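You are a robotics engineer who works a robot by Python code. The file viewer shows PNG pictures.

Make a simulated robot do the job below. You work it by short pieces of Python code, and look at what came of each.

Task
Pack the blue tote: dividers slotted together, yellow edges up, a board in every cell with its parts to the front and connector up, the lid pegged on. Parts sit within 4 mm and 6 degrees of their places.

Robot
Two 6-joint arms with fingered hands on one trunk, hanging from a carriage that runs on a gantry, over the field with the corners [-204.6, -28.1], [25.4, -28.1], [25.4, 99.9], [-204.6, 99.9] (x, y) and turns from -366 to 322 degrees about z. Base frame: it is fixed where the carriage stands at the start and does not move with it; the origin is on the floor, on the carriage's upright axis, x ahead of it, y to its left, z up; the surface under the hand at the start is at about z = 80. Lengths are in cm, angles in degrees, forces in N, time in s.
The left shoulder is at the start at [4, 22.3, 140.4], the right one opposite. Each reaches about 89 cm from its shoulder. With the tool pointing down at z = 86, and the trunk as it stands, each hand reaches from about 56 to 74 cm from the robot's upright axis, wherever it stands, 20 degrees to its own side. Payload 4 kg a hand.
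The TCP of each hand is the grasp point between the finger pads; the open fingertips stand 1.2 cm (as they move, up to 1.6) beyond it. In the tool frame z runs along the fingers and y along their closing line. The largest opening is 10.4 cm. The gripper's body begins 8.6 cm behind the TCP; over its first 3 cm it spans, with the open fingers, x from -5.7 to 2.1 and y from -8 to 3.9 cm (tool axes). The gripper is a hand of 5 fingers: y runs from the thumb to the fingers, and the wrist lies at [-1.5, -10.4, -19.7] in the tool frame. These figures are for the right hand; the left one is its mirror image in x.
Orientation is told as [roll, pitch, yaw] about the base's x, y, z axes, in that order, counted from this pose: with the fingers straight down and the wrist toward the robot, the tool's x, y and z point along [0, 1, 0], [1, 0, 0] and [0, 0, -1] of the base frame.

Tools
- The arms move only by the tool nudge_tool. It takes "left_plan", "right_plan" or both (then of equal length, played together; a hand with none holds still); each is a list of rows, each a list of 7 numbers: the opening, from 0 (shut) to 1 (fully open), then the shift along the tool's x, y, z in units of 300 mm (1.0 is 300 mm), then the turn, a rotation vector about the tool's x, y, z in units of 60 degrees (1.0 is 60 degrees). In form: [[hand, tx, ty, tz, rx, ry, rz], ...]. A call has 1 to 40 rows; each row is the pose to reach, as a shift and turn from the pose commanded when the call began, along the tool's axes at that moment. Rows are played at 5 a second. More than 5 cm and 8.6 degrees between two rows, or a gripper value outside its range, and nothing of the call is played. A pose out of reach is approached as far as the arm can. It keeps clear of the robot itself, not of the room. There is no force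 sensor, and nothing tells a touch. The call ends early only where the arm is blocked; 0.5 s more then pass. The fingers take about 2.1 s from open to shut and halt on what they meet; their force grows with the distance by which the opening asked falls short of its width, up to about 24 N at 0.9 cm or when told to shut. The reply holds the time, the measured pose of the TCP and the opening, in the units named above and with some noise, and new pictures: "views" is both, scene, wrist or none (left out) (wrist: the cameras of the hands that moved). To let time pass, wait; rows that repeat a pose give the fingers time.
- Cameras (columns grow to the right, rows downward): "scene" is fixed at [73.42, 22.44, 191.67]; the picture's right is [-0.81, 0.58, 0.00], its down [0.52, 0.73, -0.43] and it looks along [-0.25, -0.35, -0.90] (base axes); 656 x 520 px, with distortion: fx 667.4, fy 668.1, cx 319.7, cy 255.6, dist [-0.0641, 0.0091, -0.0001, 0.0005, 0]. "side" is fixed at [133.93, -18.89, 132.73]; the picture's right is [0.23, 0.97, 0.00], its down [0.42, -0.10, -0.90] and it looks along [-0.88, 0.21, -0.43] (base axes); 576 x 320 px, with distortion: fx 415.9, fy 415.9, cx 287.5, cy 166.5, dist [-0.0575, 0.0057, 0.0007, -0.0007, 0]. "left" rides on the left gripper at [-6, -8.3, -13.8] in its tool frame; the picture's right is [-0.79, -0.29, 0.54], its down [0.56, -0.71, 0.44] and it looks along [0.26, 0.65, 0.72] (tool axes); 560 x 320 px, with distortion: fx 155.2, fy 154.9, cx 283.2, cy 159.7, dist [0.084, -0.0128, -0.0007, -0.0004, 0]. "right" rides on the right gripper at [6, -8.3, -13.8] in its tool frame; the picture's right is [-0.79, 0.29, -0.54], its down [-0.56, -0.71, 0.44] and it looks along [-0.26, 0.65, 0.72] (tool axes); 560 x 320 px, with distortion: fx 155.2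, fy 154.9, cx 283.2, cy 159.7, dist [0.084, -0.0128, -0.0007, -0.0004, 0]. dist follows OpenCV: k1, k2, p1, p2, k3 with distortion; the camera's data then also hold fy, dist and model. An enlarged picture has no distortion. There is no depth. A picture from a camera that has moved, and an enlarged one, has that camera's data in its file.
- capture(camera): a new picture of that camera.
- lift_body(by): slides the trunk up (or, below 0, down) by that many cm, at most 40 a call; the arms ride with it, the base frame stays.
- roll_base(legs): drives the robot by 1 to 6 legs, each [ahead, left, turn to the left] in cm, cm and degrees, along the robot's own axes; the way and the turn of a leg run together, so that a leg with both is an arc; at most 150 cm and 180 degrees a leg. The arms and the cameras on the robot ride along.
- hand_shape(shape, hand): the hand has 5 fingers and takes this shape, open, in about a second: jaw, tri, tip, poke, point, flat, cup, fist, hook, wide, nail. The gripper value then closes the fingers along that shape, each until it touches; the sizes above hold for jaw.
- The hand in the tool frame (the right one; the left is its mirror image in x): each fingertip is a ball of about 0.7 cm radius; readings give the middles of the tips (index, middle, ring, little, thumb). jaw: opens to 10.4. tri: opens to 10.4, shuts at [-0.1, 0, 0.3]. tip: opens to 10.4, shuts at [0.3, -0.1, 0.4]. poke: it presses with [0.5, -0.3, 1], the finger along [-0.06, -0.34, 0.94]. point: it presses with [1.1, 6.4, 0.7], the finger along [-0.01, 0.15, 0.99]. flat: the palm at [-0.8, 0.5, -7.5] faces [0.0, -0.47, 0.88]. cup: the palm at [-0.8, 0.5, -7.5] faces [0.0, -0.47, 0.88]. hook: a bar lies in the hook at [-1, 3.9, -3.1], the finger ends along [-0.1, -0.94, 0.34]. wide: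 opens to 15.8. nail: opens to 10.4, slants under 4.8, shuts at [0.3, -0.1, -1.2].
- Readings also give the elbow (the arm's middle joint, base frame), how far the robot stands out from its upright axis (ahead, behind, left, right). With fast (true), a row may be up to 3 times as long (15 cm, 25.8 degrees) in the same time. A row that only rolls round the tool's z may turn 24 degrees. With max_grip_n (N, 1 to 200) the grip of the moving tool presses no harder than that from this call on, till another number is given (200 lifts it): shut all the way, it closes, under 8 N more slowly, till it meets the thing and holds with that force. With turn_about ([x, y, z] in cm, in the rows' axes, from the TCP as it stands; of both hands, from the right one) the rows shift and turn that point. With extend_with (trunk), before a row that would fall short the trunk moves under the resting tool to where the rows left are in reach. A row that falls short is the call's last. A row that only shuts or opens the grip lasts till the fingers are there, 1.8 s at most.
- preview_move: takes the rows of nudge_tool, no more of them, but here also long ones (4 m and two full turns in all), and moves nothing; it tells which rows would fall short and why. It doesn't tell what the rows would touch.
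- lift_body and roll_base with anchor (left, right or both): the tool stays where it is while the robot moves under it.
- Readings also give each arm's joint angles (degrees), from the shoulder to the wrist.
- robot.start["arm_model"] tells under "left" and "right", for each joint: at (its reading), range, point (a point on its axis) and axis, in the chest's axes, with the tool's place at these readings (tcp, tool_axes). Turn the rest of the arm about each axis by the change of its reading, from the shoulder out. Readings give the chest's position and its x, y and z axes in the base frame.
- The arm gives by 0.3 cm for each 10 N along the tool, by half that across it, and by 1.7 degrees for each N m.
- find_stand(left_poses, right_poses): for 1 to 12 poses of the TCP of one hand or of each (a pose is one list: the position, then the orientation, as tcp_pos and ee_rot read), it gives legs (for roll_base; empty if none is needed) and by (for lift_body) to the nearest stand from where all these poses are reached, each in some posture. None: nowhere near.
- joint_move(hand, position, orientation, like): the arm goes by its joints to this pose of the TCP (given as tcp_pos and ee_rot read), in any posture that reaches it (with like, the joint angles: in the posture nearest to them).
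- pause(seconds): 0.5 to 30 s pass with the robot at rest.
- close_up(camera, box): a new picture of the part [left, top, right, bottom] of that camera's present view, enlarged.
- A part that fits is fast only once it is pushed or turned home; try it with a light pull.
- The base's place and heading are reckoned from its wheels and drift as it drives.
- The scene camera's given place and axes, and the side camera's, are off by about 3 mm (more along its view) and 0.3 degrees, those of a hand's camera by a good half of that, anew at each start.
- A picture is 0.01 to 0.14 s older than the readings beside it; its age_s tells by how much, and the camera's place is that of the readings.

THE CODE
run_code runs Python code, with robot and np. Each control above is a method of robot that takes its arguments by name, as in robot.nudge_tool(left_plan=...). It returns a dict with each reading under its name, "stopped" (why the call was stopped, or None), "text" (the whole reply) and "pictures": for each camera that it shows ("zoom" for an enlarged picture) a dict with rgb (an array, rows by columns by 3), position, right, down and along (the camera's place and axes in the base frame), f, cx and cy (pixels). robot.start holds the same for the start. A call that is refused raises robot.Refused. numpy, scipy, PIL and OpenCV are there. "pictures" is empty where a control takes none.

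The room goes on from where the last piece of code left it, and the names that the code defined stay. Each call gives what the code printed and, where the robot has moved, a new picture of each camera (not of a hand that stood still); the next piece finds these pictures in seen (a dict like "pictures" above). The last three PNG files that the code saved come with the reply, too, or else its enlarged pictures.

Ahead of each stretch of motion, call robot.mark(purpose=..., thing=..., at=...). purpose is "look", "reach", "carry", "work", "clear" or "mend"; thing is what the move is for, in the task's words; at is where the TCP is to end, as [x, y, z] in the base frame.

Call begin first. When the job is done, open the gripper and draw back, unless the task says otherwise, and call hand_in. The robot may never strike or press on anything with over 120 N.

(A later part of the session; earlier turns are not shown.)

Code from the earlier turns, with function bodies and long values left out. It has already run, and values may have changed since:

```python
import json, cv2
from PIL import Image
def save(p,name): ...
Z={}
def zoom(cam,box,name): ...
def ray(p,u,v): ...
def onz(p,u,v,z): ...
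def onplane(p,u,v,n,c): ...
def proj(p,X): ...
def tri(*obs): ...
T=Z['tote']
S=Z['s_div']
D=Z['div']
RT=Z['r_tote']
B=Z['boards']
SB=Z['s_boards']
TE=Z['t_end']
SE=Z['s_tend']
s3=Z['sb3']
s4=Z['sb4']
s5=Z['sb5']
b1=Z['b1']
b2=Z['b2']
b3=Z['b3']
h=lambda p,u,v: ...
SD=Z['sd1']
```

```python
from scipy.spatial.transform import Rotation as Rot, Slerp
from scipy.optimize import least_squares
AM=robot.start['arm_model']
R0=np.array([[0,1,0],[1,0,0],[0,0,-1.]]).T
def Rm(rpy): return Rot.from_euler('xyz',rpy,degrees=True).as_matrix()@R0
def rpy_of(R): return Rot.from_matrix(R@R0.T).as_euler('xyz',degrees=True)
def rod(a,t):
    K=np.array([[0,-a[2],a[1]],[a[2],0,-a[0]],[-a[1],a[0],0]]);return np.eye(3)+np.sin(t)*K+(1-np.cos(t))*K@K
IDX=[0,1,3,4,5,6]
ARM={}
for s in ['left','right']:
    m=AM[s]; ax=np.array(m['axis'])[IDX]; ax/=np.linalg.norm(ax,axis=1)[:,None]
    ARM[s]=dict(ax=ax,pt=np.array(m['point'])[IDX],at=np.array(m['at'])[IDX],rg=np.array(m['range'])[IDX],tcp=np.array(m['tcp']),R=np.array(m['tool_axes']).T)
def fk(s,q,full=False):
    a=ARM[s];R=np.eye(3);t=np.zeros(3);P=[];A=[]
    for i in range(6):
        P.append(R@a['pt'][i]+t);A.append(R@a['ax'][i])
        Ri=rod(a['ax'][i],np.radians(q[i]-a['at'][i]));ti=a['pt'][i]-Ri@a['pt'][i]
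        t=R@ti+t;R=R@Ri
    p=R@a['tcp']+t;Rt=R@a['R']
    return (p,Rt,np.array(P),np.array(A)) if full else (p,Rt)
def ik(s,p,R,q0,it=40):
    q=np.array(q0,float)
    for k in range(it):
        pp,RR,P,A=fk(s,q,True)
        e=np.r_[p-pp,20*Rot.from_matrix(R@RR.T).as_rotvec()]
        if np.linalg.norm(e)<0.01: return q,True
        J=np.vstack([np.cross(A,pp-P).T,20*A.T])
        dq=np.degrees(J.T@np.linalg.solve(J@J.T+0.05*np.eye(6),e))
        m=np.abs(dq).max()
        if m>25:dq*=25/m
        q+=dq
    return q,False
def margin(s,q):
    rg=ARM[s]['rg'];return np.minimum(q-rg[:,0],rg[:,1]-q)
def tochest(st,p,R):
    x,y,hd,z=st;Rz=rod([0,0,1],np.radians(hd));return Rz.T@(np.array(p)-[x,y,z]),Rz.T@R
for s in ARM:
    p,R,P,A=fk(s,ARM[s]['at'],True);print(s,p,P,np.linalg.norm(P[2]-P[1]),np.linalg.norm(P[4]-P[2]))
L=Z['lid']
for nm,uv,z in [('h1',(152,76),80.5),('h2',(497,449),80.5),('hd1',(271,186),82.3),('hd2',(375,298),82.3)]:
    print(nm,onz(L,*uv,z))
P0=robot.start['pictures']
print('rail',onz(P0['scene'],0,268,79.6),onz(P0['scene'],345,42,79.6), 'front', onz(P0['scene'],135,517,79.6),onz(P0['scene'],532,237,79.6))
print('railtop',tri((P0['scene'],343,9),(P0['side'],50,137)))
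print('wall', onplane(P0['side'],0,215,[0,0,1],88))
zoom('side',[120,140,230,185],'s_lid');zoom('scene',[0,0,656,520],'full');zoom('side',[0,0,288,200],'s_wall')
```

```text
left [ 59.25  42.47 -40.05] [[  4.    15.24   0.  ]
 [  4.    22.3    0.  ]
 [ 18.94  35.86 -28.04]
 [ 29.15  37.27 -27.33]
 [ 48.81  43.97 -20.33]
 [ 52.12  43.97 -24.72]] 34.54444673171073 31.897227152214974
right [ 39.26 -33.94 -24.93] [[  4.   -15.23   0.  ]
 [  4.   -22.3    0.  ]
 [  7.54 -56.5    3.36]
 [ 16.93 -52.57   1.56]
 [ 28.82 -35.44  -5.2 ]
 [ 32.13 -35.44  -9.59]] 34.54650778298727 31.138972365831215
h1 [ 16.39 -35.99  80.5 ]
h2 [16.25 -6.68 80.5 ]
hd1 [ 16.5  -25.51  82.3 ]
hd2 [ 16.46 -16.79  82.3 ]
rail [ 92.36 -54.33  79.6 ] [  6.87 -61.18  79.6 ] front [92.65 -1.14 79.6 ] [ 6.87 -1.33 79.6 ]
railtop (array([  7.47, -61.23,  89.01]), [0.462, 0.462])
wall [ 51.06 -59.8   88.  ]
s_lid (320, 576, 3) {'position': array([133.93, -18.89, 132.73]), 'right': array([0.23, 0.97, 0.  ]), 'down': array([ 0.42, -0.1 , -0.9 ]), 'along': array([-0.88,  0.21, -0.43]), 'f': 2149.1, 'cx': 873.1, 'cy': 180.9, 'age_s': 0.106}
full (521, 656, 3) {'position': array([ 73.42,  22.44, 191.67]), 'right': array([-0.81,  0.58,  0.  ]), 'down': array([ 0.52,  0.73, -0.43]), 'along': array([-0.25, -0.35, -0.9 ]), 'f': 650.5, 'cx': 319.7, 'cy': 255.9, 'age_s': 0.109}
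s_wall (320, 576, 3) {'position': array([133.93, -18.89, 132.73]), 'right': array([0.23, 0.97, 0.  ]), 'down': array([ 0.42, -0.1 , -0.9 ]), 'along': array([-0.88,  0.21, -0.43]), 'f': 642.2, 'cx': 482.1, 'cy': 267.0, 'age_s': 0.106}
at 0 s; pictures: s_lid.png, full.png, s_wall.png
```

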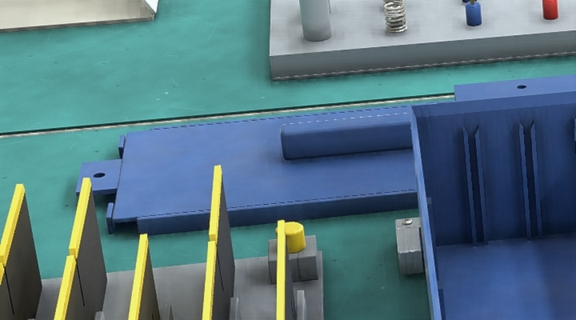

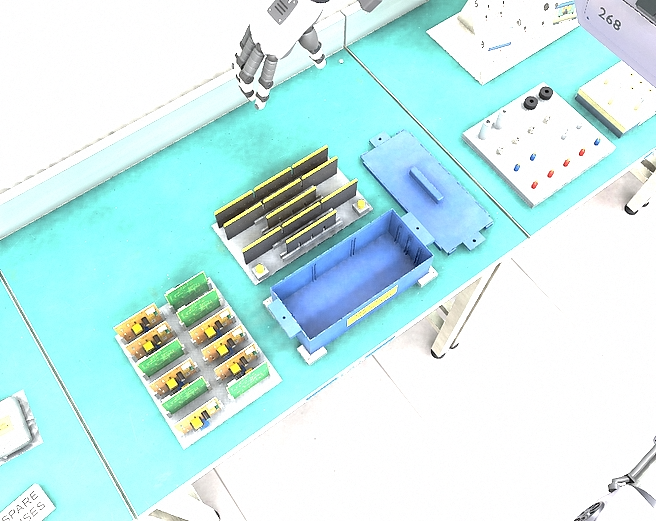

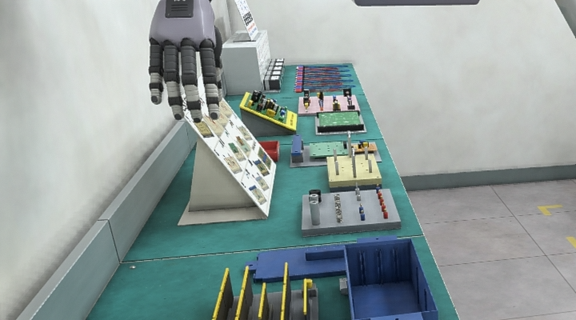

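```python
import time
def rodb(a,t):
    K=np.array([[0,-a[2],a[1]],[a[2],0,-a[0]],[-a[1],a[0],0]]);return np.eye(3)+np.sin(t)[:,None,None]*K+(1-np.cos(t))[:,None,None]*(K@K)
def fkb(s,q):
    a=ARM[s];n=len(q);R=np.tile(np.eye(3),(n,1,1));t=np.zeros((n,3));P=np.zeros((n,6,3));A=np.zeros((n,6,3))
    for i in range(6):
        P[:,i]=R@a['pt'][i]+t;A[:,i]=R@a['ax'][i]
        Ri=rodb(a['ax'][i],np.radians(q[:,i]-a['at'][i]));ti=a['pt'][i]-Ri@a['pt'][i]
        t=np.einsum('nij,nj->ni',R,ti)+t;R=R@Ri
    return R@a['tcp']+t,R@a['R'],P,A
def ikb(s,p,R,q,it=6):
    q=q.copy()
    for k in range(it+1):
        pp,RR,P,A=fkb(s,q)
        e=np.c_[p-pp,20*Rot.from_matrix(R@RR.transpose(0,2,1)).as_rotvec()]
        J=np.concatenate([np.cross(A,pp[:,None]-P),20*A],2).transpose(0,2,1)
        if k==it:break
        dq=np.degrees(np.einsum('nji,nj->ni',J,np.linalg.solve(J@J.transpose(0,2,1)+0.1*np.eye(6),e[...,None])[...,0]))
        m=np.abs(dq).max(1,keepdims=True);q+=dq*np.minimum(1,25/(m+1e-9))
    return q,np.linalg.norm(e,axis=1),J,P
def chestb(ST,p,R):
    Rz=rodb([0,0,1],np.radians(ST[:,2])).transpose(0,2,1)
    return np.einsum('nij,nj->ni',Rz,np.array(p)-ST[:,[0,1,3]]),Rz@R
def score_path(s,ST,q,way):
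    rg=ARM[s]['rg'];sc=np.full(len(ST),99.);ymin=np.full(len(ST),99.)
    for a,b in zip(way[:-1],way[1:]):
        a=np.array(a,float);b=np.array(b,float);n=int(max(np.linalg.norm((b-a)[:3])/10,abs(b[3]-a[3])/25,1)+.99)
        for t in np.linspace(0,1,n+1)[1:]:
            w=a+(b-a)*t;p,R=chestb(ST,w[:3],Rm([0,0,w[3]]))
            q,e,J,P=ikb(s,p,R,q,5)
            m=np.minimum(q-rg[:,0],rg[:,1]-q).min(1);m=np.minimum(m,np.abs(q[:,4])-8);m=np.minimum(m,q[:,2]-15);m[e>0.3]=-50
            sc=np.minimum(sc,m)
    return sc,q
g=np.array(np.meshgrid([5,15,25],[-20,-10,0,10,20,30,40],[-120,-100,-80,-60,-40,-20,0,20,40],[125,133,141,149,157],indexing='ij')).reshape(4,-1).T.astype(float)
res={}
t0=time.time()
for s in ['right','left']:
  for mid in [0,180]:
    for si,seed in enumerate([[20,40,90,-60,50,-40],[20,40,90,60,-50,40],[20,40,90,-60,-50,40],[20,40,90,60,50,-40],[20,30,90,0,-60,0]]):
        p,R=chestb(g,[50,-15,92],Rm([0,0,mid]))
        q,e,J,P=ikb(s,p,R,np.tile(np.array(seed,float),(len(g),1)),25)
        q[:,[3,4,5]]=(q[:,[3,4,5]]+180)%360-180
        ok=e<0.1; ST=g[ok]; q=q[ok]
        if len(ST)==0: continue
        way=[[50,-15,92,mid],[41.5,-12,97,mid-90],[33,-12,86,mid-90],[50,-10,86,mid-90],[66.5,-8,87,mid-90],[76.5,-8,87,mid-90],[76.5,-28,87,mid-90],[66.5,-28,97,mid-90],[50,-15,97,mid],[66.5,-28,87,mid+90],[76.5,-20,87,mid+90],[76.5,-12,96,mid+90],[66.5,-8,87,mid+90]]
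        sc,_=score_path(s,ST,q,way)
        way[1:]=[[w[0],w[1],w[2],2*mid-w[3]] for w in way[1:]]
        sc2,_=score_path(s,ST,q,way)
        for nm,c in [('place-',sc),('place+',sc2)]:
            o=np.argsort(-c)[:3]
            if c[o[0]]>-5: print(s,mid,si,nm,[(ST[i].tolist(),round(c[i],1),q[i].round().tolist()) for i in o])
print(time.time()-t0)
```

```text
right 0 0 place- [([25.0, 20.0, 0.0, 141.0], np.float64(1.1), [-48.0, 31.0, 130.0, 3.0, -44.0, 28.0]), ([25.0, 40.0, 0.0, 149.0], np.float64(-50.0), [-47.0, 54.0, 95.0, 32.0, -10.0, 22.0]), ([25.0, -10.0, -60.0, 157.0], np.float64(-50.0), [-33.0, -36.0, 71.0, -165.0, 29.0, 85.0])]
right 0 1 place- [([25.0, 20.0, 0.0, 141.0], np.float64(1.1), [-48.0, 31.0, 130.0, 3.0, -44.0, 28.0]), ([15.0, 0.0, 40.0, 149.0], np.float64(-4.7), [-49.0, 3.0, 114.0, -35.0, -41.0, 64.0]), ([15.0, 10.0, 20.0, 141.0], np.float64(-5.3), [-46.0, 19.0, 130.0, -11.0, -53.0, 41.0])]
right 0 1 place+ [([15.0, -10.0, 40.0, 149.0], np.float64(2.4), [-38.0, -16.0, 111.0, -42.0, -44.0, 50.0]), ([25.0, -10.0, 40.0, 157.0], np.float64(-1.4), [-45.0, -18.0, 90.0, -75.0, -27.0, 87.0]), ([15.0, 0.0, 20.0, 141.0], np.float64(-2.5), [-34.0, -15.0, 129.0, -20.0, -57.0, 12.0])]
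right 0 2 place- [([25.0, 20.0, 0.0, 141.0], np.float64(1.1), [-48.0, 31.0, 130.0, 3.0, -44.0, 28.0]), ([15.0, 0.0, 40.0, 149.0], np.float64(-4.7), [-49.0, 3.0, 114.0, -35.0, -41.0, 64.0]), ([15.0, 10.0, 20.0, 141.0], np.float64(-5.3), [-46.0, 19.0, 130.0, -11.0, -53.0, 41.0])]
right 0 2 place+ [([15.0, -10.0, 40.0, 149.0], np.float64(2.4), [-38.0, -16.0, 111.0, -42.0, -44.0, 50.0]), ([25.0, -10.0, 40.0, 157.0], np.float64(-1.4), [-45.0, -18.0, 90.0, -75.0, -27.0, 87.0]), ([15.0, 0.0, 20.0, 141.0], np.float64(-2.5), [-34.0, -15.0, 129.0, -20.0, -57.0, 12.0])]
right 0 4 place- [([25.0, 20.0, 0.0, 141.0], np.float64(1.1), [-48.0, 31.0, 130.0, 3.0, -44.0, 28.0]), ([15.0, 0.0, 40.0, 149.0], np.float64(-4.7), [-49.0, 3.0, 114.0, -35.0, -41.0, 64.0]), ([15.0, 10.0, 20.0, 141.0], np.float64(-5.3), [-46.0, 19.0, 130.0, -11.0, -53.0, 41.0])]
right 0 4 place+ [([15.0, -10.0, 40.0, 149.0], np.float64(2.4), [-38.0, -16.0, 111.0, -42.0, -44.0, 50.0]), ([25.0, -10.0, 40.0, 157.0], np.float64(-1.4), [-45.0, -18.0, 90.0, -75.0, -27.0, 87.0]), ([15.0, 0.0, 20.0, 141.0], np.float64(-2.5), [-34.0, -15.0, 129.0, -20.0, -57.0, 12.0])]
left 0 1 place- [([15.0, -20.0, -40.0, 149.0], np.float64(2.4), [-38.0, -16.0, 111.0, -42.0, -44.0, 50.0]), ([15.0, 0.0, -80.0, 149.0], np.float64(-0.8), [-33.0, -11.0, 108.0, -48.0, -69.0, 89.0]), ([15.0, -10.0, -60.0, 149.0], np.float64(-1.3), [-37.0, -17.0, 109.0, -51.0, -54.0, 72.0])]
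left 0 2 place- [([15.0, -20.0, -40.0, 149.0], np.float64(2.4), [-38.0, -16.0, 111.0, -42.0, -44.0, 50.0]), ([15.0, 0.0, -80.0, 149.0], np.float64(-0.8), [-33.0, -11.0, 108.0, -48.0, -69.0, 89.0]), ([15.0, -10.0, -60.0, 149.0], np.float64(-1.3), [-37.0, -17.0, 109.0, -51.0, -54.0, 72.0])]
left 0 4 place- [([15.0, -20.0, -40.0, 149.0], np.float64(2.4), [-38.0, -16.0, 111.0, -42.0, -44.0, 50.0]), ([15.0, 0.0, -80.0, 149.0], np.float64(-0.8), [-33.0, -11.0, 108.0, -48.0, -69.0, 89.0]), ([15.0, -10.0, -60.0, 149.0], np.float64(-1.3), [-37.0, -17.0, 109.0, -51.0, -54.0, 72.0])]
76.93643426895142
at 0 s; pictures: none, as the robot has not moved
```

```python
t0=time.time()
xs=np.arange(-10,71,5.);ys=np.arange(-70,41,5.);zs=np.arange(-75,-34,5.);yaws=np.arange(-180,180,15.)
G=np.array(np.meshgrid(xs,ys,zs,indexing='ij')).reshape(3,-1).T
s='right';rg=ARM[s]['rg']
def seed3(W):
    # crude two-link seed
    d=W-np.array([4,-22.3,0]);L=np.linalg.norm(d,axis=1)
    gq=np.array(np.meshgrid(np.arange(-80,171,8.),np.arange(-35,100,8.),np.arange(10,160,8.),indexing='ij')).reshape(3,-1).T
    return gq
from scipy.spatial import cKDTree
gq=seed3(G);qq=np.c_[gq,np.zeros((len(gq),3))]
_,_,P,A=fkb(s,qq)
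wc=P[:,3]+A[:,3]*np.einsum('ni,ni->n',P[:,4]-P[:,3],A[:,3])[:,None]
tree=cKDTree(wc)
TAB={}
rng=np.random.default_rng(0)
for br in [-1,1]:
    Q=np.zeros((len(yaws),len(G),6));M=np.full((len(yaws),len(G)),-99.)
    for iy,yw in enumerate(yaws):
        R=Rm([0,0,yw]);W=G+R@np.array([-1.5,-10.4,-19.7])
        q3=gq[tree.query(W)[1]]
        q=np.c_[q3,np.zeros((len(G),3))]
        # wrist seed from orientation
        for rep in range(3):
            q0=q.copy();q0[:,3:]=0
            _,Rt,P,A=fkb(s,q0)
            a5,a6,a7=A[:,3],A[:,4],A[:,5]
            t7=np.einsum('ij,nj->ni',R,np.einsum('nji,nj->ni',Rt,a7))
            c=np.clip(np.einsum('ni,ni->n',t7,a7),-1,1);q6=br*np.arccos(c)
            n=np.cross(a7,t7)*br;n/=np.linalg.norm(n,axis=1,keepdims=True)+1e-9
            q5=np.arctan2(np.einsum('ni,ni->n',np.cross(a6,n),a5),np.einsum('ni,ni->n',a6,n))
            q0[:,3]=np.degrees(q5);q0[:,4]=np.degrees(q6)
            _,Rt,P,A=fkb(s,q0)
            q0[:,5]=np.degrees(np.einsum('ni,ni->n',Rot.from_matrix(R@Rt.transpose(0,2,1)).as_rotvec(),A[:,5]))
            pp,Rt,P,A=fkb(s,q0)
            wcc=P[:,3]+A[:,3]*np.einsum('ni,ni->n',P[:,4]-P[:,3],A[:,3])[:,None]
            q=q0.copy();q[:,:3]=gq[tree.query(wcc+G-pp)[1]]
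        q,e,J,P=ikb(s,G,np.tile(R,(len(G),1,1)),q,8)
        q[:,3:]=(q[:,3:]+180)%360-180
        m=np.minimum(q-rg[:,0],rg[:,1]-q).min(1);m[e>0.3]=-99;m[np.sign(q[:,4])!=br]=-99
        Q[iy]=q;M[iy]=m
    TAB[br]=(Q.reshape(len(yaws),len(xs),len(ys),len(zs),6),M.reshape(len(yaws),len(xs),len(ys),len(zs)))
print(time.time()-t0)
for iz in [1,3,5,7]:
  for br in [-1,1]:
    print('z',zs[iz],'br',br,'count of yaws ok; cols y',ys[0],'..',ys[-1])
    c=(TAB[br][1][:,:,:,iz]>3).sum(0)
    for ix in range(len(xs)-1,-1,-1): print('%4d '%xs[ix]+' '.join('%2d'%v if v else ' .' for v in c[ix]))
```

```text
11 14 21 20 21 21 20 21 21 16 10  7  5  3  .  .  .  .  .  .  .
 -10  4  7 10 13 21 21 21 21 20 21 21 16 11  8  5  3  .  .  .  .  .  .  .
z -60.0 br -1 count of yaws ok; cols y -70.0 .. 40.0
  70  .  .  .  .  .  .  .  .  .  .  .  .  .  .  .  .  .  .  .  .  .  .  .
  65  .  .  .  .  .  .  .  2  4  3  3  4  2  .  .  .  .  .  .  .  .  .  .
  60  .  .  .  .  2  5  5  7  8  8  9  8  8  4  1  .  .  .  .  .  .  .  .
  55  .  .  .  5  7  8 10 11 12 12 13 12  7  5  2  1  .  .  .  .  .  .  .
  50  .  2  5  8  9 13 14 15 17 16 17 11  8  5  3  .  .  .  .  .  .  .  .
  45  1  5  8 11 14 16 18 19 20 22 21 14  8  7  3  .  .  .  .  .  .  .  .
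  40  4  9 12 14 17 21 22 22 21 20 16 13 11  7  .  .  .  .  .  .  .  .  .
  35  8 10 13 17 21 22 20 19 19 19 13  8  7  4  .  .  .  .  .  .  .  .  .
  30 10 13 16 20 23 20 20 18 18 18 11  8  7  .  .  .  .  .  .  .  .  .  .
  25 12 16 19 23 22 20 19 19 18 16  9  7  5  .  .  .  .  .  .  .  .  .  .
  20 12 15 21 22 23 21 20 19 20 15  9  7  5  .  .  .  .  .  .  .  .  .  .
  15 12 15 19 20 22 22 21 21 20 15  9  7  4  .  .  .  .  .  .  .  .  .  .
  10 13 15 20 20 18 19 22 21 21 16 11  8  4  .  .  .  .  .  .  .  .  .  .
   5 11 17 15 15 15 15 14 15 15 10  8  7  3  .  .  .  .  .  .  .  .  .  .
   0 13 10 12 12 12 10 10 11 12  7  6  5  2  .  .  .  .  .  .  .  .  .  .
  -5  9  5  9 10  7  7  6  7  8  6  4  3  1  .  .  .  .  .  .  .  .  .  .
 -10  7  2  5  6  .  1  2  3  5  3  2  1  .  .  .  .  .  .  .  .  .  .  .
z -60.0 br 1 count of yaws ok; cols y -70.0 .. 40.0
  70  .  .  .  .  .  .  .  .  .  .  .  .  .  .  .  .  .  .  .  .  .  .  .
  65  .  .  .  .  .  .  .  .  2  3  2  3  2  .  .  .  .  .  .  .  .  .  .
  60  .  .  .  .  .  2  4  5  6  6  7  6  4  5  3  1  .  .  .  .  .  .  .
  55  .  .  .  1  4  3  6  8 10 10 10  9  9  5  4  2  .  .  .  .  .  .  .
  50  .  .  3  3  6  6  9 12 12 14 13 13 13  6  5  3  2  .  .  .  .  .  .
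  45  .  3  3  5  5  5 11 12 16 17 19 17 14  9  7  5  3  .  .  .  .  .  .
  40  2  5  4  6  7  9 13 14 16 16 17 17 12  8  6  5  2  .  .  .  .  .  .
  35  4  6  6  7 11 13 12 14 15 16 17 14  9  7  6  3  .  .  .  .  .  .  .
  30  5  6  7 12 14 14 11 13 16 16 16 11  9  7  6  2  .  .  .  .  .  .  .
  25  7  9 12 16 15 14 12 14 16 16 16 11  9  7  5  2  .  .  .  .  .  .  .
  20 12 11 18 16 15 14 13 15 16 17 18 10  9  7  5  .  .  .  .  .  .  .  .
  15 10 14 19 16 17 14 13 16 18 18 17 11 10  8  5  .  .  .  .  .  .  .  .
  10 12 16 18 17 16 16 17 20 19 20 17 13 10  7  4  .  .  .  .  .  .  .  .
   5 11 15 16 15 13 11 13 14 15 15 12 11  7  6  4  .  .  .  .  .  .  .  .
   0 10 12 16 13 12 10 10 10 10 11 10  7  5  4  3  .  .  .  .  .  .  .  .
  -5 10 11 15 13 10  8  6  6  7  7  8  5  4  2  1  .  .  .  .  .  .  .  .
 -10  6  9 13 10  5  4  4  4  4  3  4  4  2  .  .  .  .  .  .  .  .  .  .
z -50.0 br -1 count of yaws ok; cols y -70.0 .. 40.0
  70  .  .  .  .  .  .  3  4  5  6  5  5  4  3  .  .  .  .  .  .  .  .  .
  65  .  .  .  1  4  7  8  8  9 10 10  9  6  3  2  .  .  .  .  .  .  .  .
  60  .  .  4  7  9 10 12 12 13 14 13  9  6  4  3  .  .  .  .  .  .  .  .
  55  .  5  8 10 11 13 15 16 17 18 18  9  7  6  4  .  .  .  .  .  .  .  .
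  50  5  9 11 13 16 18 20 17 16 16 12  8  8  8  .  .  .  .  .  .  .  .  .
  45  8 12 14 16 18 17 16 16 16 16  9  7  5  3  .  .  .  .  .  .  .  .  .
  40 10 14 17 18 16 16 16 16 16 13  7  5  3  .  .  .  .  .  .  .  .  .  .
  35 13 17 17 16 16 15 15 15 16 11  7  5  2  .  .  .  .  .  .  .  .  .  .
  30 15 16 16 16 15 16 16 16 16  9  6  4  2  .  .  .  .  .  .  .  .  .  .
  25 14 14 12 11 12 13 16 17 17  9  7  4  .  .  .  .  .  .  .  .  .  .  .
  20  8 12 12 12 10 10 13 15 15 10  7  4  .  .  .  .  .  .  .  .  .  .  .
  15  9  9  8  8 10  9  9  9 12 10  7  4  .  .  .  .  .  .  .  .  .  .  .
  10  5  4  .  .  5  5  6  8  5  4  1  2  .  .  .  .  .  .  .  .  .  .  .
   5  4  3  .  .  .  4  5  6  4  3  .  .  .  .  .  .  .  .  .  .  .  .  .
   0  4  .  .  .  .  .  3  4  2  .  .  1  .  .  .  .  .  .  .  .  .  .  .
  -5  4  .  .  .  .  .  .  1  3  2  1  .  .  .  .  .  .  .  .  .  .  .  .
 -10  .  .  .  .  .  .  .  .  .  .  .  .  .  .  .  .  .  .  .  .  .  .  .
z -50.0 br 1 count of yaws ok; cols y -70.0 .. 40.0
  70  .  .  .  .  .  .  .  1  3  2  4  3  3  1  .  .  .  .  .  .  .  .  .
  65  .  .  .  .  1  3  4  5  7  6  8  7  6  5  3  2  .  .  .  .  .  .  .
  60  .  .  .  3  4  5  7  9  9 10 12 10 11  6  3  2  1  .  .  .  .  .  .
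  55  .  3  4  5  6  8 10 11 13 14 15 14 13  7  4  4  2  .  .  .  .  .  .
  50  2  3  5  6  6  9 11 12 14 14 14 15 10  7  6  5  3  .  .  .  .  .  .
  45  5  5  8  7  9 12 10 12 11 12 13 10  7  7  6  4  .  .  .  .  .  .  .
  40  6  7  8  9 13 10  9 11 11 11 12  8  7  6  5  2  .  .  .  .  .  .  .
  35  9 10 14 14 11 11 10  9 11 11 12  8  6  6  4  .  .  .  .  .  .  .  .
  30 13 18 20 16  9  9  9  9 11 12 10  8  6  5  3  .  .  .  .  .  .  .  .
  25 13 19 18 14  9  8  8  9 11 13  9  7  6  5  3  .  .  .  .  .  .  .  .
  20 11 16 15 14 13  7  6  7 11 12  9  7  7  5  2  .  .  .  .  .  .  .  .
  15 11 13 12 11 11  9  6  6 10 10  9  7  7  6  .  .  .  .  .  .  .  .  .
  10 10  9  5  5  7  7  7  6  7  7  7  7  6  5  .  .  .  .  .  .  .  .  .
   5  8  6  .  .  .  5  6  5  5  4  5  5  5  4  .  .  .  .  .  .  .  .  .
   0  6  1  .  .  .  .  4  4  4  4  4  4  3  2  .  .  .  .  .  .  .  .  .
  -5  5  .  .  .  .  .  .  1  3  3  3  2  1  .  .  .  .  .  .  .  .  .  .
 -10  2  .  .  .  .  .  .  .  .  .  .  .  .  .  .  .  .  .  .  .  .  .  .
z -40.0 br -1 count of yaws ok; cols y -70.0 .. 40.0
  70  .  .  .  .  4  6  8  9  9 10  9  9  6  3  1  .  .  .  .  .  .  .  .
  65  .  .  4  7  9 10 11 12 13 12 13  9  6  4  2  .  .  .  .  .  .  .  .
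  60  .  5  8 10 11 13 14 16 17 17 17 10  7  5  3  .  .  .  .  .  .  .  .
  55  6  9 11 14 15 15 14 14 14 14  9  6  5  3  1  .  .  .  .  .  .  .  .
  50  9 12 14 15 14 14 14 14 13 14  6  4  3  1  .  .  .  .  .  .  .  .  .
  45 12 14 14 14 14 13 13 13 13  9  6  4  2  .  .  .  .  .  .  .  .  .  .
  40 12 10 10  9  9 12 14 14 13  8  5  2  .  .  .  .  .  .  .  .  .  .  .
  35  8  7  6  6  6  7  9 14 14  8  5  2  .  .  .  .  .  .  .  .  .  .  .
  30  5  4  4  5  4  4  7  9  8  3  2  .  .  .  .  .  .  .  .  .  .  .  .
  25  4  5  3  3  2  3  5  5  2  1  .  .  .  .  .  .  .  .  .  .  .  .  .
  20  4  3  .  .  .  2  3  4  2  .  .  .  .  .  .  .  .  .  .  .  .  .  .
  15  3  .  .  .  .  .  .  1  .  .  .  .  .  .  .  .  .  .  .  .  .  .  .
  10  .  .  .  .  .  .  .  .  .  .  .  .  .  .  .  .  .  .  .  .  .  .  .
   5  .  .  .  .  .  .  .  .  .  .  .  .  .  .  .  .  .  .  .  .  .  .  .
   0  .  .  .  .  .  .  .  .  .  .  .  .  .  .  .  .  .  .  .  .  .  .  .
  -5  .  .  .  .  .  .  .  .  .  .  .  .  .  .  .  .  .  .  .  .  .  .  .
 -10  .  .  .  .  .  .  .  .  .  .  .  .  .  .  .  .  .  .  .  .  .  .  .
z -40.0 br 1 count of yaws ok; cols y -70.0 .. 40.0
  70  .  .  .  .  1  3  5  5  5  6  7  6  6  4  2  2  .  .  .  .  .  .  .
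  65  .  .  1  2  3  4  7  8  8 10  9  9  8  5  2  2  1  .  .  .  .  .  .
  60  .  2  2  5  7  8 10  9 10 11 12 11  9  6  4  3  2  .  .  .  .  .  .
  55  2  3  6  7  8  9  9 12  9 10 11 12  7  7  6  4  3  .  .  .  .  .  .
  50  4  6  7  8  9  9  9  9  8  9  9  8  5  5  5  5  3  .  .  .  .  .  .
  45  6  9  9 12 10  9  9  8  8 10  9  6  4  3  3  2  .  .  .  .  .  .  .
  40  9 10 12  9 10 12  9  8  8 10  7  5  4  3  2  .  .  .  .  .  .  .  .
  35  8  9  8  7  7  8  7  9  8  9  5  5  4  3  2  .  .  .  .  .  .  .  .
  30  7  6  6  6  6  6  5  4  9  6  6  5  4  3  .  .  .  .  .  .  .  .  .
  25  6  6  6  6  5  4  4  3  3  6  5  5  4  3  .  .  .  .  .  .  .  .  .
  20  7  6  .  .  4  6  1  2  2  3  5  4  2  2  .  .  .  .  .  .  .  .  .
  15  3  .  .  .  .  4  1  2  2  3  4  2  2  .  .  .  .  .  .  .  .  .  .
  10  .  .  .  .  .  .  2  2  2  2  4  2  .  .  .  .  .  .  .  .  .  .  .
   5  .  .  .  .  .  .  1  2  1  2  3  .  .  .  .  .  .  .  .  .  .  .  .
   0  .  .  .  .  .  .  .  .  .  .  .  .  .  .  .  .  .  .  .  .  .  .  .
  -5  .  .  .  .  .  .  .  .  .  .  .  .  .  .  .  .  .  .  .  .  .  .  .
 -10  .  .  .  .  .  .  .  .  .  .  .  .  .  .  .  .  .  .  .  .  .  .  .
at 0 s; pictures: none, as the robot has not moved
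```

```python
Q,M=TAB[-1]
iz=list(zs).index(-60)
for (x,y) in [(20,-55),(30,-55),(40,-50),(20,-40),(30,-40),(40,-35),(30,-25),(40,-25)]:
    ix=list(xs).index(x);iy=list(ys).index(y)
    print((x,y),' '.join('%4d'%v for v in M[:,ix,iy,iz]))
print('yaw      ',' '.join('%4d'%v for v in yaws))
for (x,y) in [(30,-55),(30,-30)]:
    ix=list(xs).index(x);iy=list(ys).index(y)
    print(Q[:,ix,iy,iz].T.round())
```

```text
(20, -55)    0    8   12   18   26   35   33   28   24   20   18   18   16   18   23   30   36   43   36   27   19   13    8   -3
(30, -55)    8   10   13   18   25   33   42   47   42   39   36   35   36   38   44   51   47   35   25    0   14   -4   -7   -1
(40, -50)  -99   19   18   21   26   32   37   39   42   45   48   52   54   57   62   54   42   32  -99  -99  -99  -99  -99  -99
(20, -40)   -6   -1    3   10   19   26   27   29   26   23   20   18   17   17   18   21   25   31   36   33   21   11    2   -2
(30, -40)   -4    0    3    9   17   26   26   28   30   34   37   35   34   35   37   40   45   45   32   21   11    4   -1   -3
(40, -35)   -4    4    7   12   18   19   19   20   22   24   27   31   36   41   45   47   46   35   25   16   10    6    3    2
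(30, -25)   -6   -2    2    7    5    4    3    4    5    7   10   13   18   24   30   34   36   37   27   16    7    0   -4   -6
(40, -25)   -4    2    6   10    9    7    7    7    8    9   12   15   19   24   28   32   34   33   24   16    9    4    1    0
yaw       -180 -165 -150 -135 -120 -105  -90  -75  -60  -45  -30  -15    0   15   30   45   60   75   90  105  120  135  150  165
[[  16.   11.    7.    2.   -4.   -9.  -14.  -19.  -23.  -27.  -29.  -30.  -30.  -27.  -22.  -14.   -6.    2.   11.   41.   24.   42.   47.   20.]
 [  27.   25.   24.   23.   23.   24.   25.   27.   30.   34.   37.   41.   46.   51.   53.   51.   49.   46.   43.   37.   36.   32.   29.   29.]
 [  51.   58.   64.   70.   75.   80.   84.   86.   88.   88.   87.   88.   88.   85.   78.   70.   63.   55.   47.    2.   34.    3.   -5.   45.]
 [  16.    8.    1.   -5.   -9.  -12.  -13.  -12.  -10.   -6.    4.   22.   50.   81.   96.   99.   95.   87.   77.   50.   53.   31.   20.   25.]
 [-106. -105. -102.  -97.  -90.  -82.  -73.  -62.  -51.  -40.  -30.  -23.  -22.  -27.  -39.  -53.  -67.  -80.  -90.  -88. -100.  -90.  -85. -106.]
 [ 163.  152.  141.  130.  119.  109.  100.   91.   81.   70.   54.   29.   -4.  -41.  -67.  -85.  -98. -112. -126. -158. -154. -177.  172.  174.]]
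[[   5.    4.    1.   -2.   -6.  -10.  -15.  -19.  -23.  -26.  -28.  -29.  -30.  -29.  -28.  -25.  -21.  -16.  -11.   -6.   -2.    1.    4.    5.]
 [  -0.   -3.   -6.   -9.  -10.  -12.  -12.  -11.  -10.   -7.   -4.    1.    6.   12.   18.   22.   25.   25.   23.   20.   17.   12.    8.    4.]
 [  79.   78.   79.   81.   83.   87.   90.   94.   97.  100.  103.  106.  108.  109.  109.  108.  105.  102.   98.   94.   90.   87.   84.   81.]
 [  -0.  -13.  -25.  -34.  -42.  -47.  -50.  -50.  -46.  -39.  -28.  -13.    4.   20.   35.   48.   56.   60.   60.   56.   50.   40.   28.   14.]
 [-121. -118. -113. -106.  -98.  -88.  -78.  -68.  -59.  -50.  -44.  -41.  -41.  -44.  -48.  -54.  -63.  -74.  -85.  -96. -106. -114. -119. -122.]
 [-180.  164.  149.  135.  123.  111.   99.   87.   74.   60.   42.   23.    3.  -16.  -33.  -49.  -64.  -77.  -90. -102. -116. -130. -146. -163.]]
at 0 s; pictures: none, as the robot has not moved
```

```python
def seedq(p,yaw,br=-1):
    Q,M=TAB[br]
    ix=np.clip(np.round((p[:,0]-xs[0])/5).astype(int),0,len(xs)-1);iy=np.clip(np.round((p[:,1]-ys[0])/5).astype(int),0,len(ys)-1)
    iz=np.clip(np.round((p[:,2]-zs[0])/5).astype(int),0,len(zs)-1);ia=np.round((yaw+180)/15).astype(int)%24
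    q=Q[ia,ix,iy,iz].copy();bad=M[ia,ix,iy,iz]<-50
    q[bad]=Q[ia,list(xs).index(30),list(ys).index(-35),list(zs).index(-55)][bad]
    return q
def evalst(ST,poses,det=False):
    out=[];qs=[]
    for w in poses:
        p,R=chestb(ST,w[:3],Rm([0,0,w[3]]))
        q,e,J,P=ikb('right',p,R,seedq(p,w[3]-ST[:,2]),7)
        m=np.minimum(q-rg[:,0],rg[:,1]-q).min(1);m=np.minimum(m,-q[:,4]-5);m=np.minimum(m,q[:,2]-20);m[e>0.3]=-99
        out.append(m);qs.append(q)
    return (np.array(out),np.array(qs)) if det else np.min(out,0)
def posesA(A):
    P=[]
    for z in (86,96):
        P+=[[41.6,-37.8,z,A],[41.6,-25,z,A],[37,-13,z,0],[46,-13,z,0],[32.7,-16.5,z,A],[32.7,-8.5,z,A],[50.2,-8.5,z,A],[76.5,-27.7,z,A],[76.5,-7.7,z,A],[66.5,-12,z,A],[76.5,-19.9,z,-A],[76.5,-11.9,z,-A],[66.5,-27.9,z,-A],[66.5,-7.9,z,-A],[55,-15,98,0]]
    return P
g=np.array(np.meshgrid([10,15,20,25],np.arange(-10,41,5),np.arange(-30,51,10),[137,140,143,146,149,152,155],indexing='ij')).reshape(4,-1).T.astype(float)
for A in (90,-90):
    sc=evalst(g,posesA(A));o=np.argsort(-sc)[:8]
    print(A);[print(g[i],round(sc[i],1)) for i in o]
    m,q=evalst(g[o[:1]],posesA(A),True)
    for w,mm,qq in zip(posesA(A),m,q): print(w,mm.round(),qq.round())
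```

```text
90
[ 25.  -5.  30. 155.] -7.8
[ 25.   0.  30. 155.] -8.3
[ 20.  -5.  40. 155.] -9.1
[ 25.   5.  20. 152.] -11.0
[ 25.  -5.  40. 155.] -11.4
[ 25.   0.  40. 155.] -11.9
[ 20.  -5.  50. 155.] -12.4
[ 25. -10.  50. 155.] -13.1
[41.6, -37.8, 86, 90] [13.] [[ -53.   35.   88.  103.  -35. -118.]]
[41.6, -25, 86, 90] [17.] [[-49.  16. 101.  64. -40. -93.]]
[37, -13, 86, 0] [8.] [[ -51.  -15.   77. -121.  -22.  132.]]
[46, -13, 86, 0] [10.] [[-43. -13.  80. -93. -20. 104.]]
[32.7, -16.5, 86, 90] [13.] [[-53.  -5. 102.  48. -43. -98.]]
[32.7, -8.5, 86, 90] [6.] [[-48. -17. 100.  34. -46. -98.]]
[50.2, -8.5, 86, 90] [20.] [[-29.  -3.  98.  37. -55. -80.]]
[76.5, -27.7, 86, 90] [32.] [[   4.   32.   52.   78.  -63. -101.]]
[76.5, -7.7, 86, 90] [35.] [[ 11.  12.  59.  52. -61. -83.]]
[66.5, -12, 86, 90] [36.] [[-10.  13.  82.  52. -59. -78.]]
[76.5, -19.9, 86, -90] [23.] [[ 14.   1.  43. -31. -79. 132.]]
[76.5, -11.9, 86, -90] [8.] [[ 23.  -5.  28. -36. -77. 139.]]
[66.5, -27.9, 86, -90] [27.] [[ -9.   4.  70. -28. -82. 129.]]
[66.5, -7.9, 86, -90] [9.] [[  9. -14.  47. -44. -84. 141.]]
[55, -15, 98, 0] [3.] [[-44. -20. 113. -38. -36.  36.]]
[41.6, -37.8, 96, 90] [-8.] [[ -74.   55.  110.  120.  -16. -118.]]
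[41.6, -25, 96, 90] [3.] [[-63.  24. 123.  55. -39. -75.]]
[37, -13, 96, 0] [-2.] [[ -66.  -25.  100. -114.  -13.  114.]]
[46, -13, 96, 0] [-5.] [[-55. -28. 105. -63. -19.  58.]]
[32.7, -16.5, 96, 90] [1.] [[-65.  -9. 124.  40. -52. -91.]]
[32.7, -8.5, 96, 90] [-5.] [[-59. -28. 123.  27. -60. -98.]]
[50.2, -8.5, 96, 90] [18.] [[-36.  -5. 120.  31. -69. -71.]]
[76.5, -27.7, 96, 90] [53.] [[-12.  44.  84.  83. -62. -79.]]
[76.5, -7.7, 96, 90] [38.] [[  3.  15.  87.  49. -73. -66.]]
[66.5, -12, 96, 90] [38.] [[-17.  18. 106.  49. -68. -62.]]
[76.5, -19.9, 96, -90] [17.] [[  6.   2.  73. -30. -98. 120.]]
[76.5, -11.9, 96, -90] [17.] [[ 13.  -6.  64. -37. -98. 124.]]
[66.5, -27.9, 96, -90] [16.] [[-15.   5.  95. -27. -99. 121.]]
[66.5, -7.9, 96, -90] [5.] [[  2. -18.  75. -49. -99. 126.]]
[55, -15, 98, 0] [3.] [[-44. -20. 113. -38. -36.  36.]]
-90
[ 25.  10.  30. 155.] -11.8
[ 25.  10.  40. 155.] -12.3
[ 20.  10.  40. 152.] -12.5
[ 25.  10.  50. 155.] -13.2
[ 25.  15.  20. 149.] -14.7
[ 20.  10.  50. 152.] -16.7
[ 25.  10.  30. 152.] -16.8
[ 25.  10.  20. 152.] -16.8
[41.6, -37.8, 86, -90] [14.] [[-52.  17.  79. -21. -53. 148.]]
[41.6, -25, 86, -90] [19.] [[-47.   2.  86. -33. -64. 143.]]
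[37, -13, 86, 0] [8.] [[ -58.    5.   78. -123.  -21.  154.]]
[46, -13, 86, 0] [12.] [[-51.   8.  80. -97. -17. 130.]]
[32.7, -16.5, 86, -90] [9.] [[-51. -14.  82. -53. -60. 149.]]
[32.7, -8.5, 86, -90] [-0.] [[-46. -23.  79. -62. -63. 150.]]
[50.2, -8.5, 86, -90] [11.] [[-27. -12.  81. -45. -78. 136.]]
[76.5, -27.7, 86, -90] [30.] [[  0.  22.  50. -12. -69. 123.]]
[76.5, -7.7, 86, -90] [26.] [[ 11.   4.  46. -29. -79. 130.]]
[66.5, -12, 86, -90] [26.] [[ -9.   3.  69. -29. -82. 130.]]
[76.5, -19.9, 86, 90] [11.] [[  12.   36.   31.   85.  -67. -118.]]
[76.5, -11.9, 86, 90] [33.] [[   4.   31.   53.   77.  -63. -100.]]
[66.5, -27.9, 86, 90] [30.] [[ -14.   43.   50.  103.  -62. -120.]]
[66.5, -7.9, 86, 90] [50.] [[-16.  27.  81.  70. -56. -86.]]
[55, -15, 98, 0] [8.] [[-58.  14. 112. -35. -31.  71.]]
[41.6, -37.8, 96, -90] [-3.] [[-69.  25. 104. -15. -64. 152.]]
[41.6, -25, 96, -90] [7.] [[-59.   3. 111. -30. -76. 136.]]
[37, -13, 96, 0] [-6.] [[ -72.    3.  100. -104.  -19.  132.]]
[46, -13, 96, 0] [2.] [[-64.   3. 105. -64. -20.  91.]]
[32.7, -16.5, 96, -90] [1.] [[-63. -22. 106. -53. -64. 136.]]
[32.7, -8.5, 96, -90] [-12.] [[-60. -35. 103. -66. -62. 135.]]
[50.2, -8.5, 96, -90] [6.] [[-35. -17. 104. -48. -88. 122.]]
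[76.5, -27.7, 96, -90] [26.] [[-12.  30.  81.  -2. -89. 121.]]
[76.5, -7.7, 96, -90] [17.] [[  4.   5.  76. -27. -98. 119.]]
[66.5, -12, 96, -90] [16.] [[-14.   4.  94. -28. -99. 121.]]
[76.5, -19.9, 96, 90] [52.] [[-14.  51.  76.  95. -61. -90.]]
[76.5, -11.9, 96, 90] [53.] [[-11.  43.  85.  81. -62. -78.]]
[66.5, -27.9, 96, 90] [26.] [[ -40.   63.   81.  123.  -47. -109.]]
[66.5, -7.9, 96, 90] [38.] [[-28.  39. 105.  70. -54. -66.]]
[55, -15, 98, 0] [8.] [[-58.  14. 112. -35. -31.  71.]]
at 0 s; pictures: none, as the robot has not moved
```

```python
def ph1(A,B=0):
    return [w for z in (85,95) for w in [[41.6,-37.8,z,A],[41.6,-25,z,A],[41.5,-15.3,z,A],[41.5,-9.5,z,A],[37,-13,z,B],[46,-13,z,B]]]
def ph2(A):
    return [w for z in (87,96) for w in [[32.7,-17.2,z,A],[32.7,-8.6,z,A],[50.2,-8.6,z,A],[76.5,-27.7,z,A],[76.5,-7.7,z,A],[76.5,-19.9,z,-A],[76.5,-11.9,z,-A],[66.5,-27.9,z,-A],[66.5,-7.9,z,-A]]]+[[55,-15,97,0]]
def ph3(A):
    return [[16.4,-21.2,82,0],[16.4,-21.2,93,0],[41.5,-12.4,90,A],[41.5,-12.4,94,A],[53.2,-25,82,0],[29.7,-25,82,0],[56,-12.4,90,0],[26.9,-12.4,93,0]]
g=np.array(np.meshgrid([-10,-5,0,5,10,15,20,25],np.arange(-5,41,5),np.arange(-30,41,10),[137,140,143,146,149,152,155],indexing='ij')).reshape(4,-1).T.astype(float)
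SC={}
for nm,P in [('1+',ph1(90)),('1-',ph1(-90)),('2+',ph2(90)),('2-',ph2(-90)),('3+',ph3(90)),('3-',ph3(-90))]:
    sc=evalst(g,P);SC[nm]=sc;o=np.argsort(-sc)[:6]
    print(nm,[(g[i].tolist(),round(float(sc[i]))) for i in o])
```

```text
1+ [([-10.0, 0.0, 30.0, 146.0], 27), ([-5.0, 5.0, 20.0, 146.0], 24), ([-5.0, 0.0, 30.0, 149.0], 24), ([-5.0, 0.0, 30.0, 152.0], 23), ([-5.0, -5.0, 40.0, 155.0], 23), ([5.0, 10.0, 10.0, 149.0], 21)]
1- [([10.0, 35.0, -10.0, 143.0], 22), ([25.0, 35.0, -20.0, 149.0], 22), ([15.0, 35.0, -10.0, 146.0], 21), ([5.0, 30.0, 0.0, 146.0], 21), ([0.0, 20.0, 10.0, 152.0], 21), ([25.0, 40.0, -30.0, 140.0], 20)]
2+ [([20.0, 0.0, 20.0, 149.0], 3), ([15.0, -5.0, 40.0, 152.0], 1), ([20.0, -5.0, 40.0, 155.0], 0), ([20.0, 0.0, 20.0, 146.0], 0), ([25.0, 0.0, 20.0, 152.0], 0), ([10.0, -5.0, 40.0, 146.0], -1)]
2- [([25.0, 20.0, 20.0, 149.0], -5), ([20.0, 15.0, 30.0, 149.0], -6), ([25.0, 15.0, 20.0, 152.0], -7), ([25.0, 20.0, 10.0, 143.0], -9), ([25.0, 15.0, 40.0, 152.0], -9), ([20.0, 10.0, 40.0, 152.0], -11)]
3+ [([-10.0, 10.0, 10.0, 146.0], 14), ([-5.0, 15.0, 0.0, 146.0], 13), ([5.0, 15.0, -10.0, 152.0], 13), ([5.0, 15.0, -10.0, 149.0], 11), ([-10.0, 10.0, 10.0, 143.0], 11), ([0.0, 10.0, 0.0, 149.0], 11)]
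3- [([-10.0, 10.0, 10.0, 146.0], 14), ([-10.0, 10.0, 10.0, 143.0], 11), ([-10.0, 15.0, 0.0, 140.0], 10), ([-10.0, 5.0, 20.0, 149.0], 10), ([-5.0, 15.0, 0.0, 146.0], 10), ([-10.0, 0.0, 30.0, 152.0], 10)]
at 0 s; pictures: none, as the robot has not moved
```

```python
rng=np.random.default_rng(1)
def opt(P,c,sd=(5,6,12,4),n=500,it=6):
    c=np.array(c,float);sd=np.array(sd,float)
    for k in range(it):
        ST=c+rng.normal(size=(n,4))*sd;ST[:,0]=np.minimum(ST[:,0],25);ST[0]=c
        sc=evalst(ST,P);c=ST[np.argmax(sc)];sd*=0.6
    return c,sc.max()
def show(P,c):
    m,q=evalst(np.array([c],float),P,True)
    for w,mm,qq in zip(P,m,q): print(w,mm.round(),qq.round())
c,v=opt(ph2(90),[22,3,20,149]);print(c,v);show(ph2(90),c)
A=90
Pa=[w for z in (87,96) for w in [[32.7,-17.2,z,A],[32.7,-8.6,z,A],[41.5,-8.6,z,A],[66.5,-19.7,z,A],[66.5,-11.7,z,A],[66.5,-27.9,z,-A],[66.5,-7.9,z,-A]]]+[[50,-15,97,0]]
Pb=[w for z in (87,96) for w in [[41.5,-17.2,z,A],[41.5,-8.6,z,A],[76.5,-27.7,z,A],[76.5,-7.7,z,A],[76.5,-19.9,z,-A],[76.5,-11.9,z,-A]]]+[[55,-15,97,0]]
print(opt(Pa,[15,5,15,149]),opt(Pb,[22,5,15,149]),opt(Pa+ph1(90),[12,8,15,149]))
```

```text
[ 16.22  -1.86  24.5  147.86] 5.256384453996098
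[32.7, -17.2, 87, 90] [14.] [[-52.  10. 121.  46. -55. -80.]]
[32.7, -8.6, 87, 90] [12.] [[-45. -11. 120.  31. -66. -85.]]
[50.2, -8.6, 87, 90] [29.] [[-21.   6. 108.  40. -72. -70.]]
[76.5, -27.7, 87, 90] [14.] [[  29.   32.   34.   68.  -76. -105.]]
[76.5, -7.7, 87, 90] [31.] [[ 27.  14.  51.  50. -72. -84.]]
[76.5, -19.9, 87, -90] [20.] [[ 27.   4.  40. -31. -83. 121.]]
[76.5, -11.9, 87, -90] [5.] [[ 35.  -3.  25. -36. -82. 129.]]
[66.5, -27.9, 87, -90] [24.] [[  2.   9.  73. -25. -91. 116.]]
[66.5, -7.9, 87, -90] [11.] [[ 17. -12.  54. -43. -92. 126.]]
[32.7, -17.2, 96, 90] [5.] [[-61.  15. 139.  42. -59. -68.]]
[32.7, -8.6, 96, 90] [6.] [[-50. -17. 138.  26. -80. -83.]]
[50.2, -8.6, 96, 90] [18.] [[-23.   9. 126.  40. -83. -59.]]
[76.5, -27.7, 96, 90] [34.] [[ 14.  41.  69.  76. -81. -83.]]
[76.5, -7.7, 96, 90] [31.] [[ 21.  17.  76.  50. -84. -69.]]
[76.5, -19.9, 96, -90] [15.] [[  22.    4.   64.  -30. -100.  111.]]
[76.5, -11.9, 96, -90] [15.] [[  28.   -4.   55.  -36. -100.  116.]]
[66.5, -27.9, 96, -90] [9.] [[   0.   11.   92.  -24. -106.  109.]]
[66.5, -7.9, 96, -90] [9.] [[  14.  -14.   74.  -47. -105.  115.]]
[55, -15, 97, 0] [14.] [[-30.  -9. 123. -22. -58.  23.]]
(array([ 15.59,   8.62,  14.16, 153.64]), np.float64(12.070952015710532)) (array([ 20.16,  -0.37,  24.06, 150.81]), np.float64(13.094963505837143)) (array([ 11.4 ,   8.04,  13.86, 149.49]), np.float64(12.243980683163556))
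at 0 s; pictures: none, as the robot has not moved
```

```python
from scipy.ndimage import map_coordinates, gaussian_filter, gaussian_filter1d
SZ={'scene':(656,520),'side':(576,320),'right':(560,320),'left':(560,320)}
CAM0={k:P0[k] for k in ['scene','side']}
def look(cam,X,mag=6,base=None):
    p=base if base is not None else (CAM0[cam] if cam in CAM0 else robot.capture(camera=cam)['pictures'][cam])
    u,v=proj(p,np.array(X,float))[0];W,H=SZ[cam];w,hh=W/mag/2,H/mag/2
    u=min(max(u,w),W-w);v=min(max(v,hh),H-hh)
    z=robot.close_up(camera=cam,box=[int(round(u-w)),int(round(v-hh)),int(round(u+w)),int(round(v+hh))])['pictures']['zoom']
    z=dict(z);z['cam']=cam;return z
REF=[]
for X in [(52,-15,86),(52,-8,86),(32,-15,86),(32,-8,86),(42,-12,86),(50,-32,84),(34,-32,84),(42,-32,84),(76,-23,86),(76,-12,86),(66,-23,86),(66,-12,86),(16,-31,81),(16,-11,81),(16,-21,81)]:
    REF.append(look('scene',X))
for X in [(54,-12,85),(28,-12,85),(53,-31,83),(30,-31,84),(42,-31,85),(76,-23,87),(76,-12,87),(66,-23,87),(66,-12,87),(16,-28,81)]:
    REF.append(look('side',X))
rb=robot.capture(camera='right')['pictures']['right']
RREF=[look('right',X,4,rb) for X in [(55,-12,88),(28,-12,88),(52,-30,84),(31,-30,84),(70,-18,86)]]
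print([round(z['f']) for z in REF+RREF])
def sheet(items,name,r=24,k=5,cols=7):
    # items: (picture,u,v,label)
    tiles=[]
    for p,u,v,lab in items:
        g_=(np.arange(2*r*k)-r*k+.5)/k
        mx,my=np.meshgrid(u+g_,v+g_)
        t=cv2.remap(np.asarray(p['rgb']).astype(np.uint8),mx.astype(np.float32),my.astype(np.float32),cv2.INTER_CUBIC)
        c=r*k
        for d in [(1,0),(-1,0),(0,1),(0,-1)]:
            cv2.line(t,(c+d[0]*5,c+d[1]*5),(c+d[0]*22,c+d[1]*22),(255,0,0),1)
        cv2.putText(t,lab,(3,14),0,0.5,(255,0,255),1);t[0]=0;t[:,0]=0;tiles.append(t)
    while len(tiles)%cols: tiles.append(tiles[0]*0)
    Image.fromarray(np.vstack([np.hstack(tiles[i:i+cols]) for i in range(0,len(tiles),cols)])).save(name)
Image.fromarray(np.vstack([np.hstack([REF[0]['rgb'],REF[2]['rgb']]),np.hstack([REF[1]['rgb'],REF[3]['rgb']])]).astype(np.uint8)).save('a.png')
Image.fromarray(np.vstack([np.hstack([REF[15]['rgb'],REF[16]['rgb']]),np.hstack([REF[17]['rgb'],REF[18]['rgb']])]).astype(np.uint8)).save('b.png')
Image.fromarray(np.vstack([np.hstack([RREF[0]['rgb'],RREF[1]['rgb']]),np.hstack([RREF[2]['rgb'],RREF[3]['rgb']])]).astype(np.uint8)).save('c.png')
```

```text
[3992, 4005, 3971, 3988, 3974, 3988, 4008, 3992, 3943, 3923, 3943, 3986, 3990, 3940, 3972, 2486, 2483, 2440, 2448, 2446, 2447, 2479, 2459, 2483, 2457, 629, 654, 621, 640, 629]
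at 0 s; pictures: a.png, b.png, c.png
```

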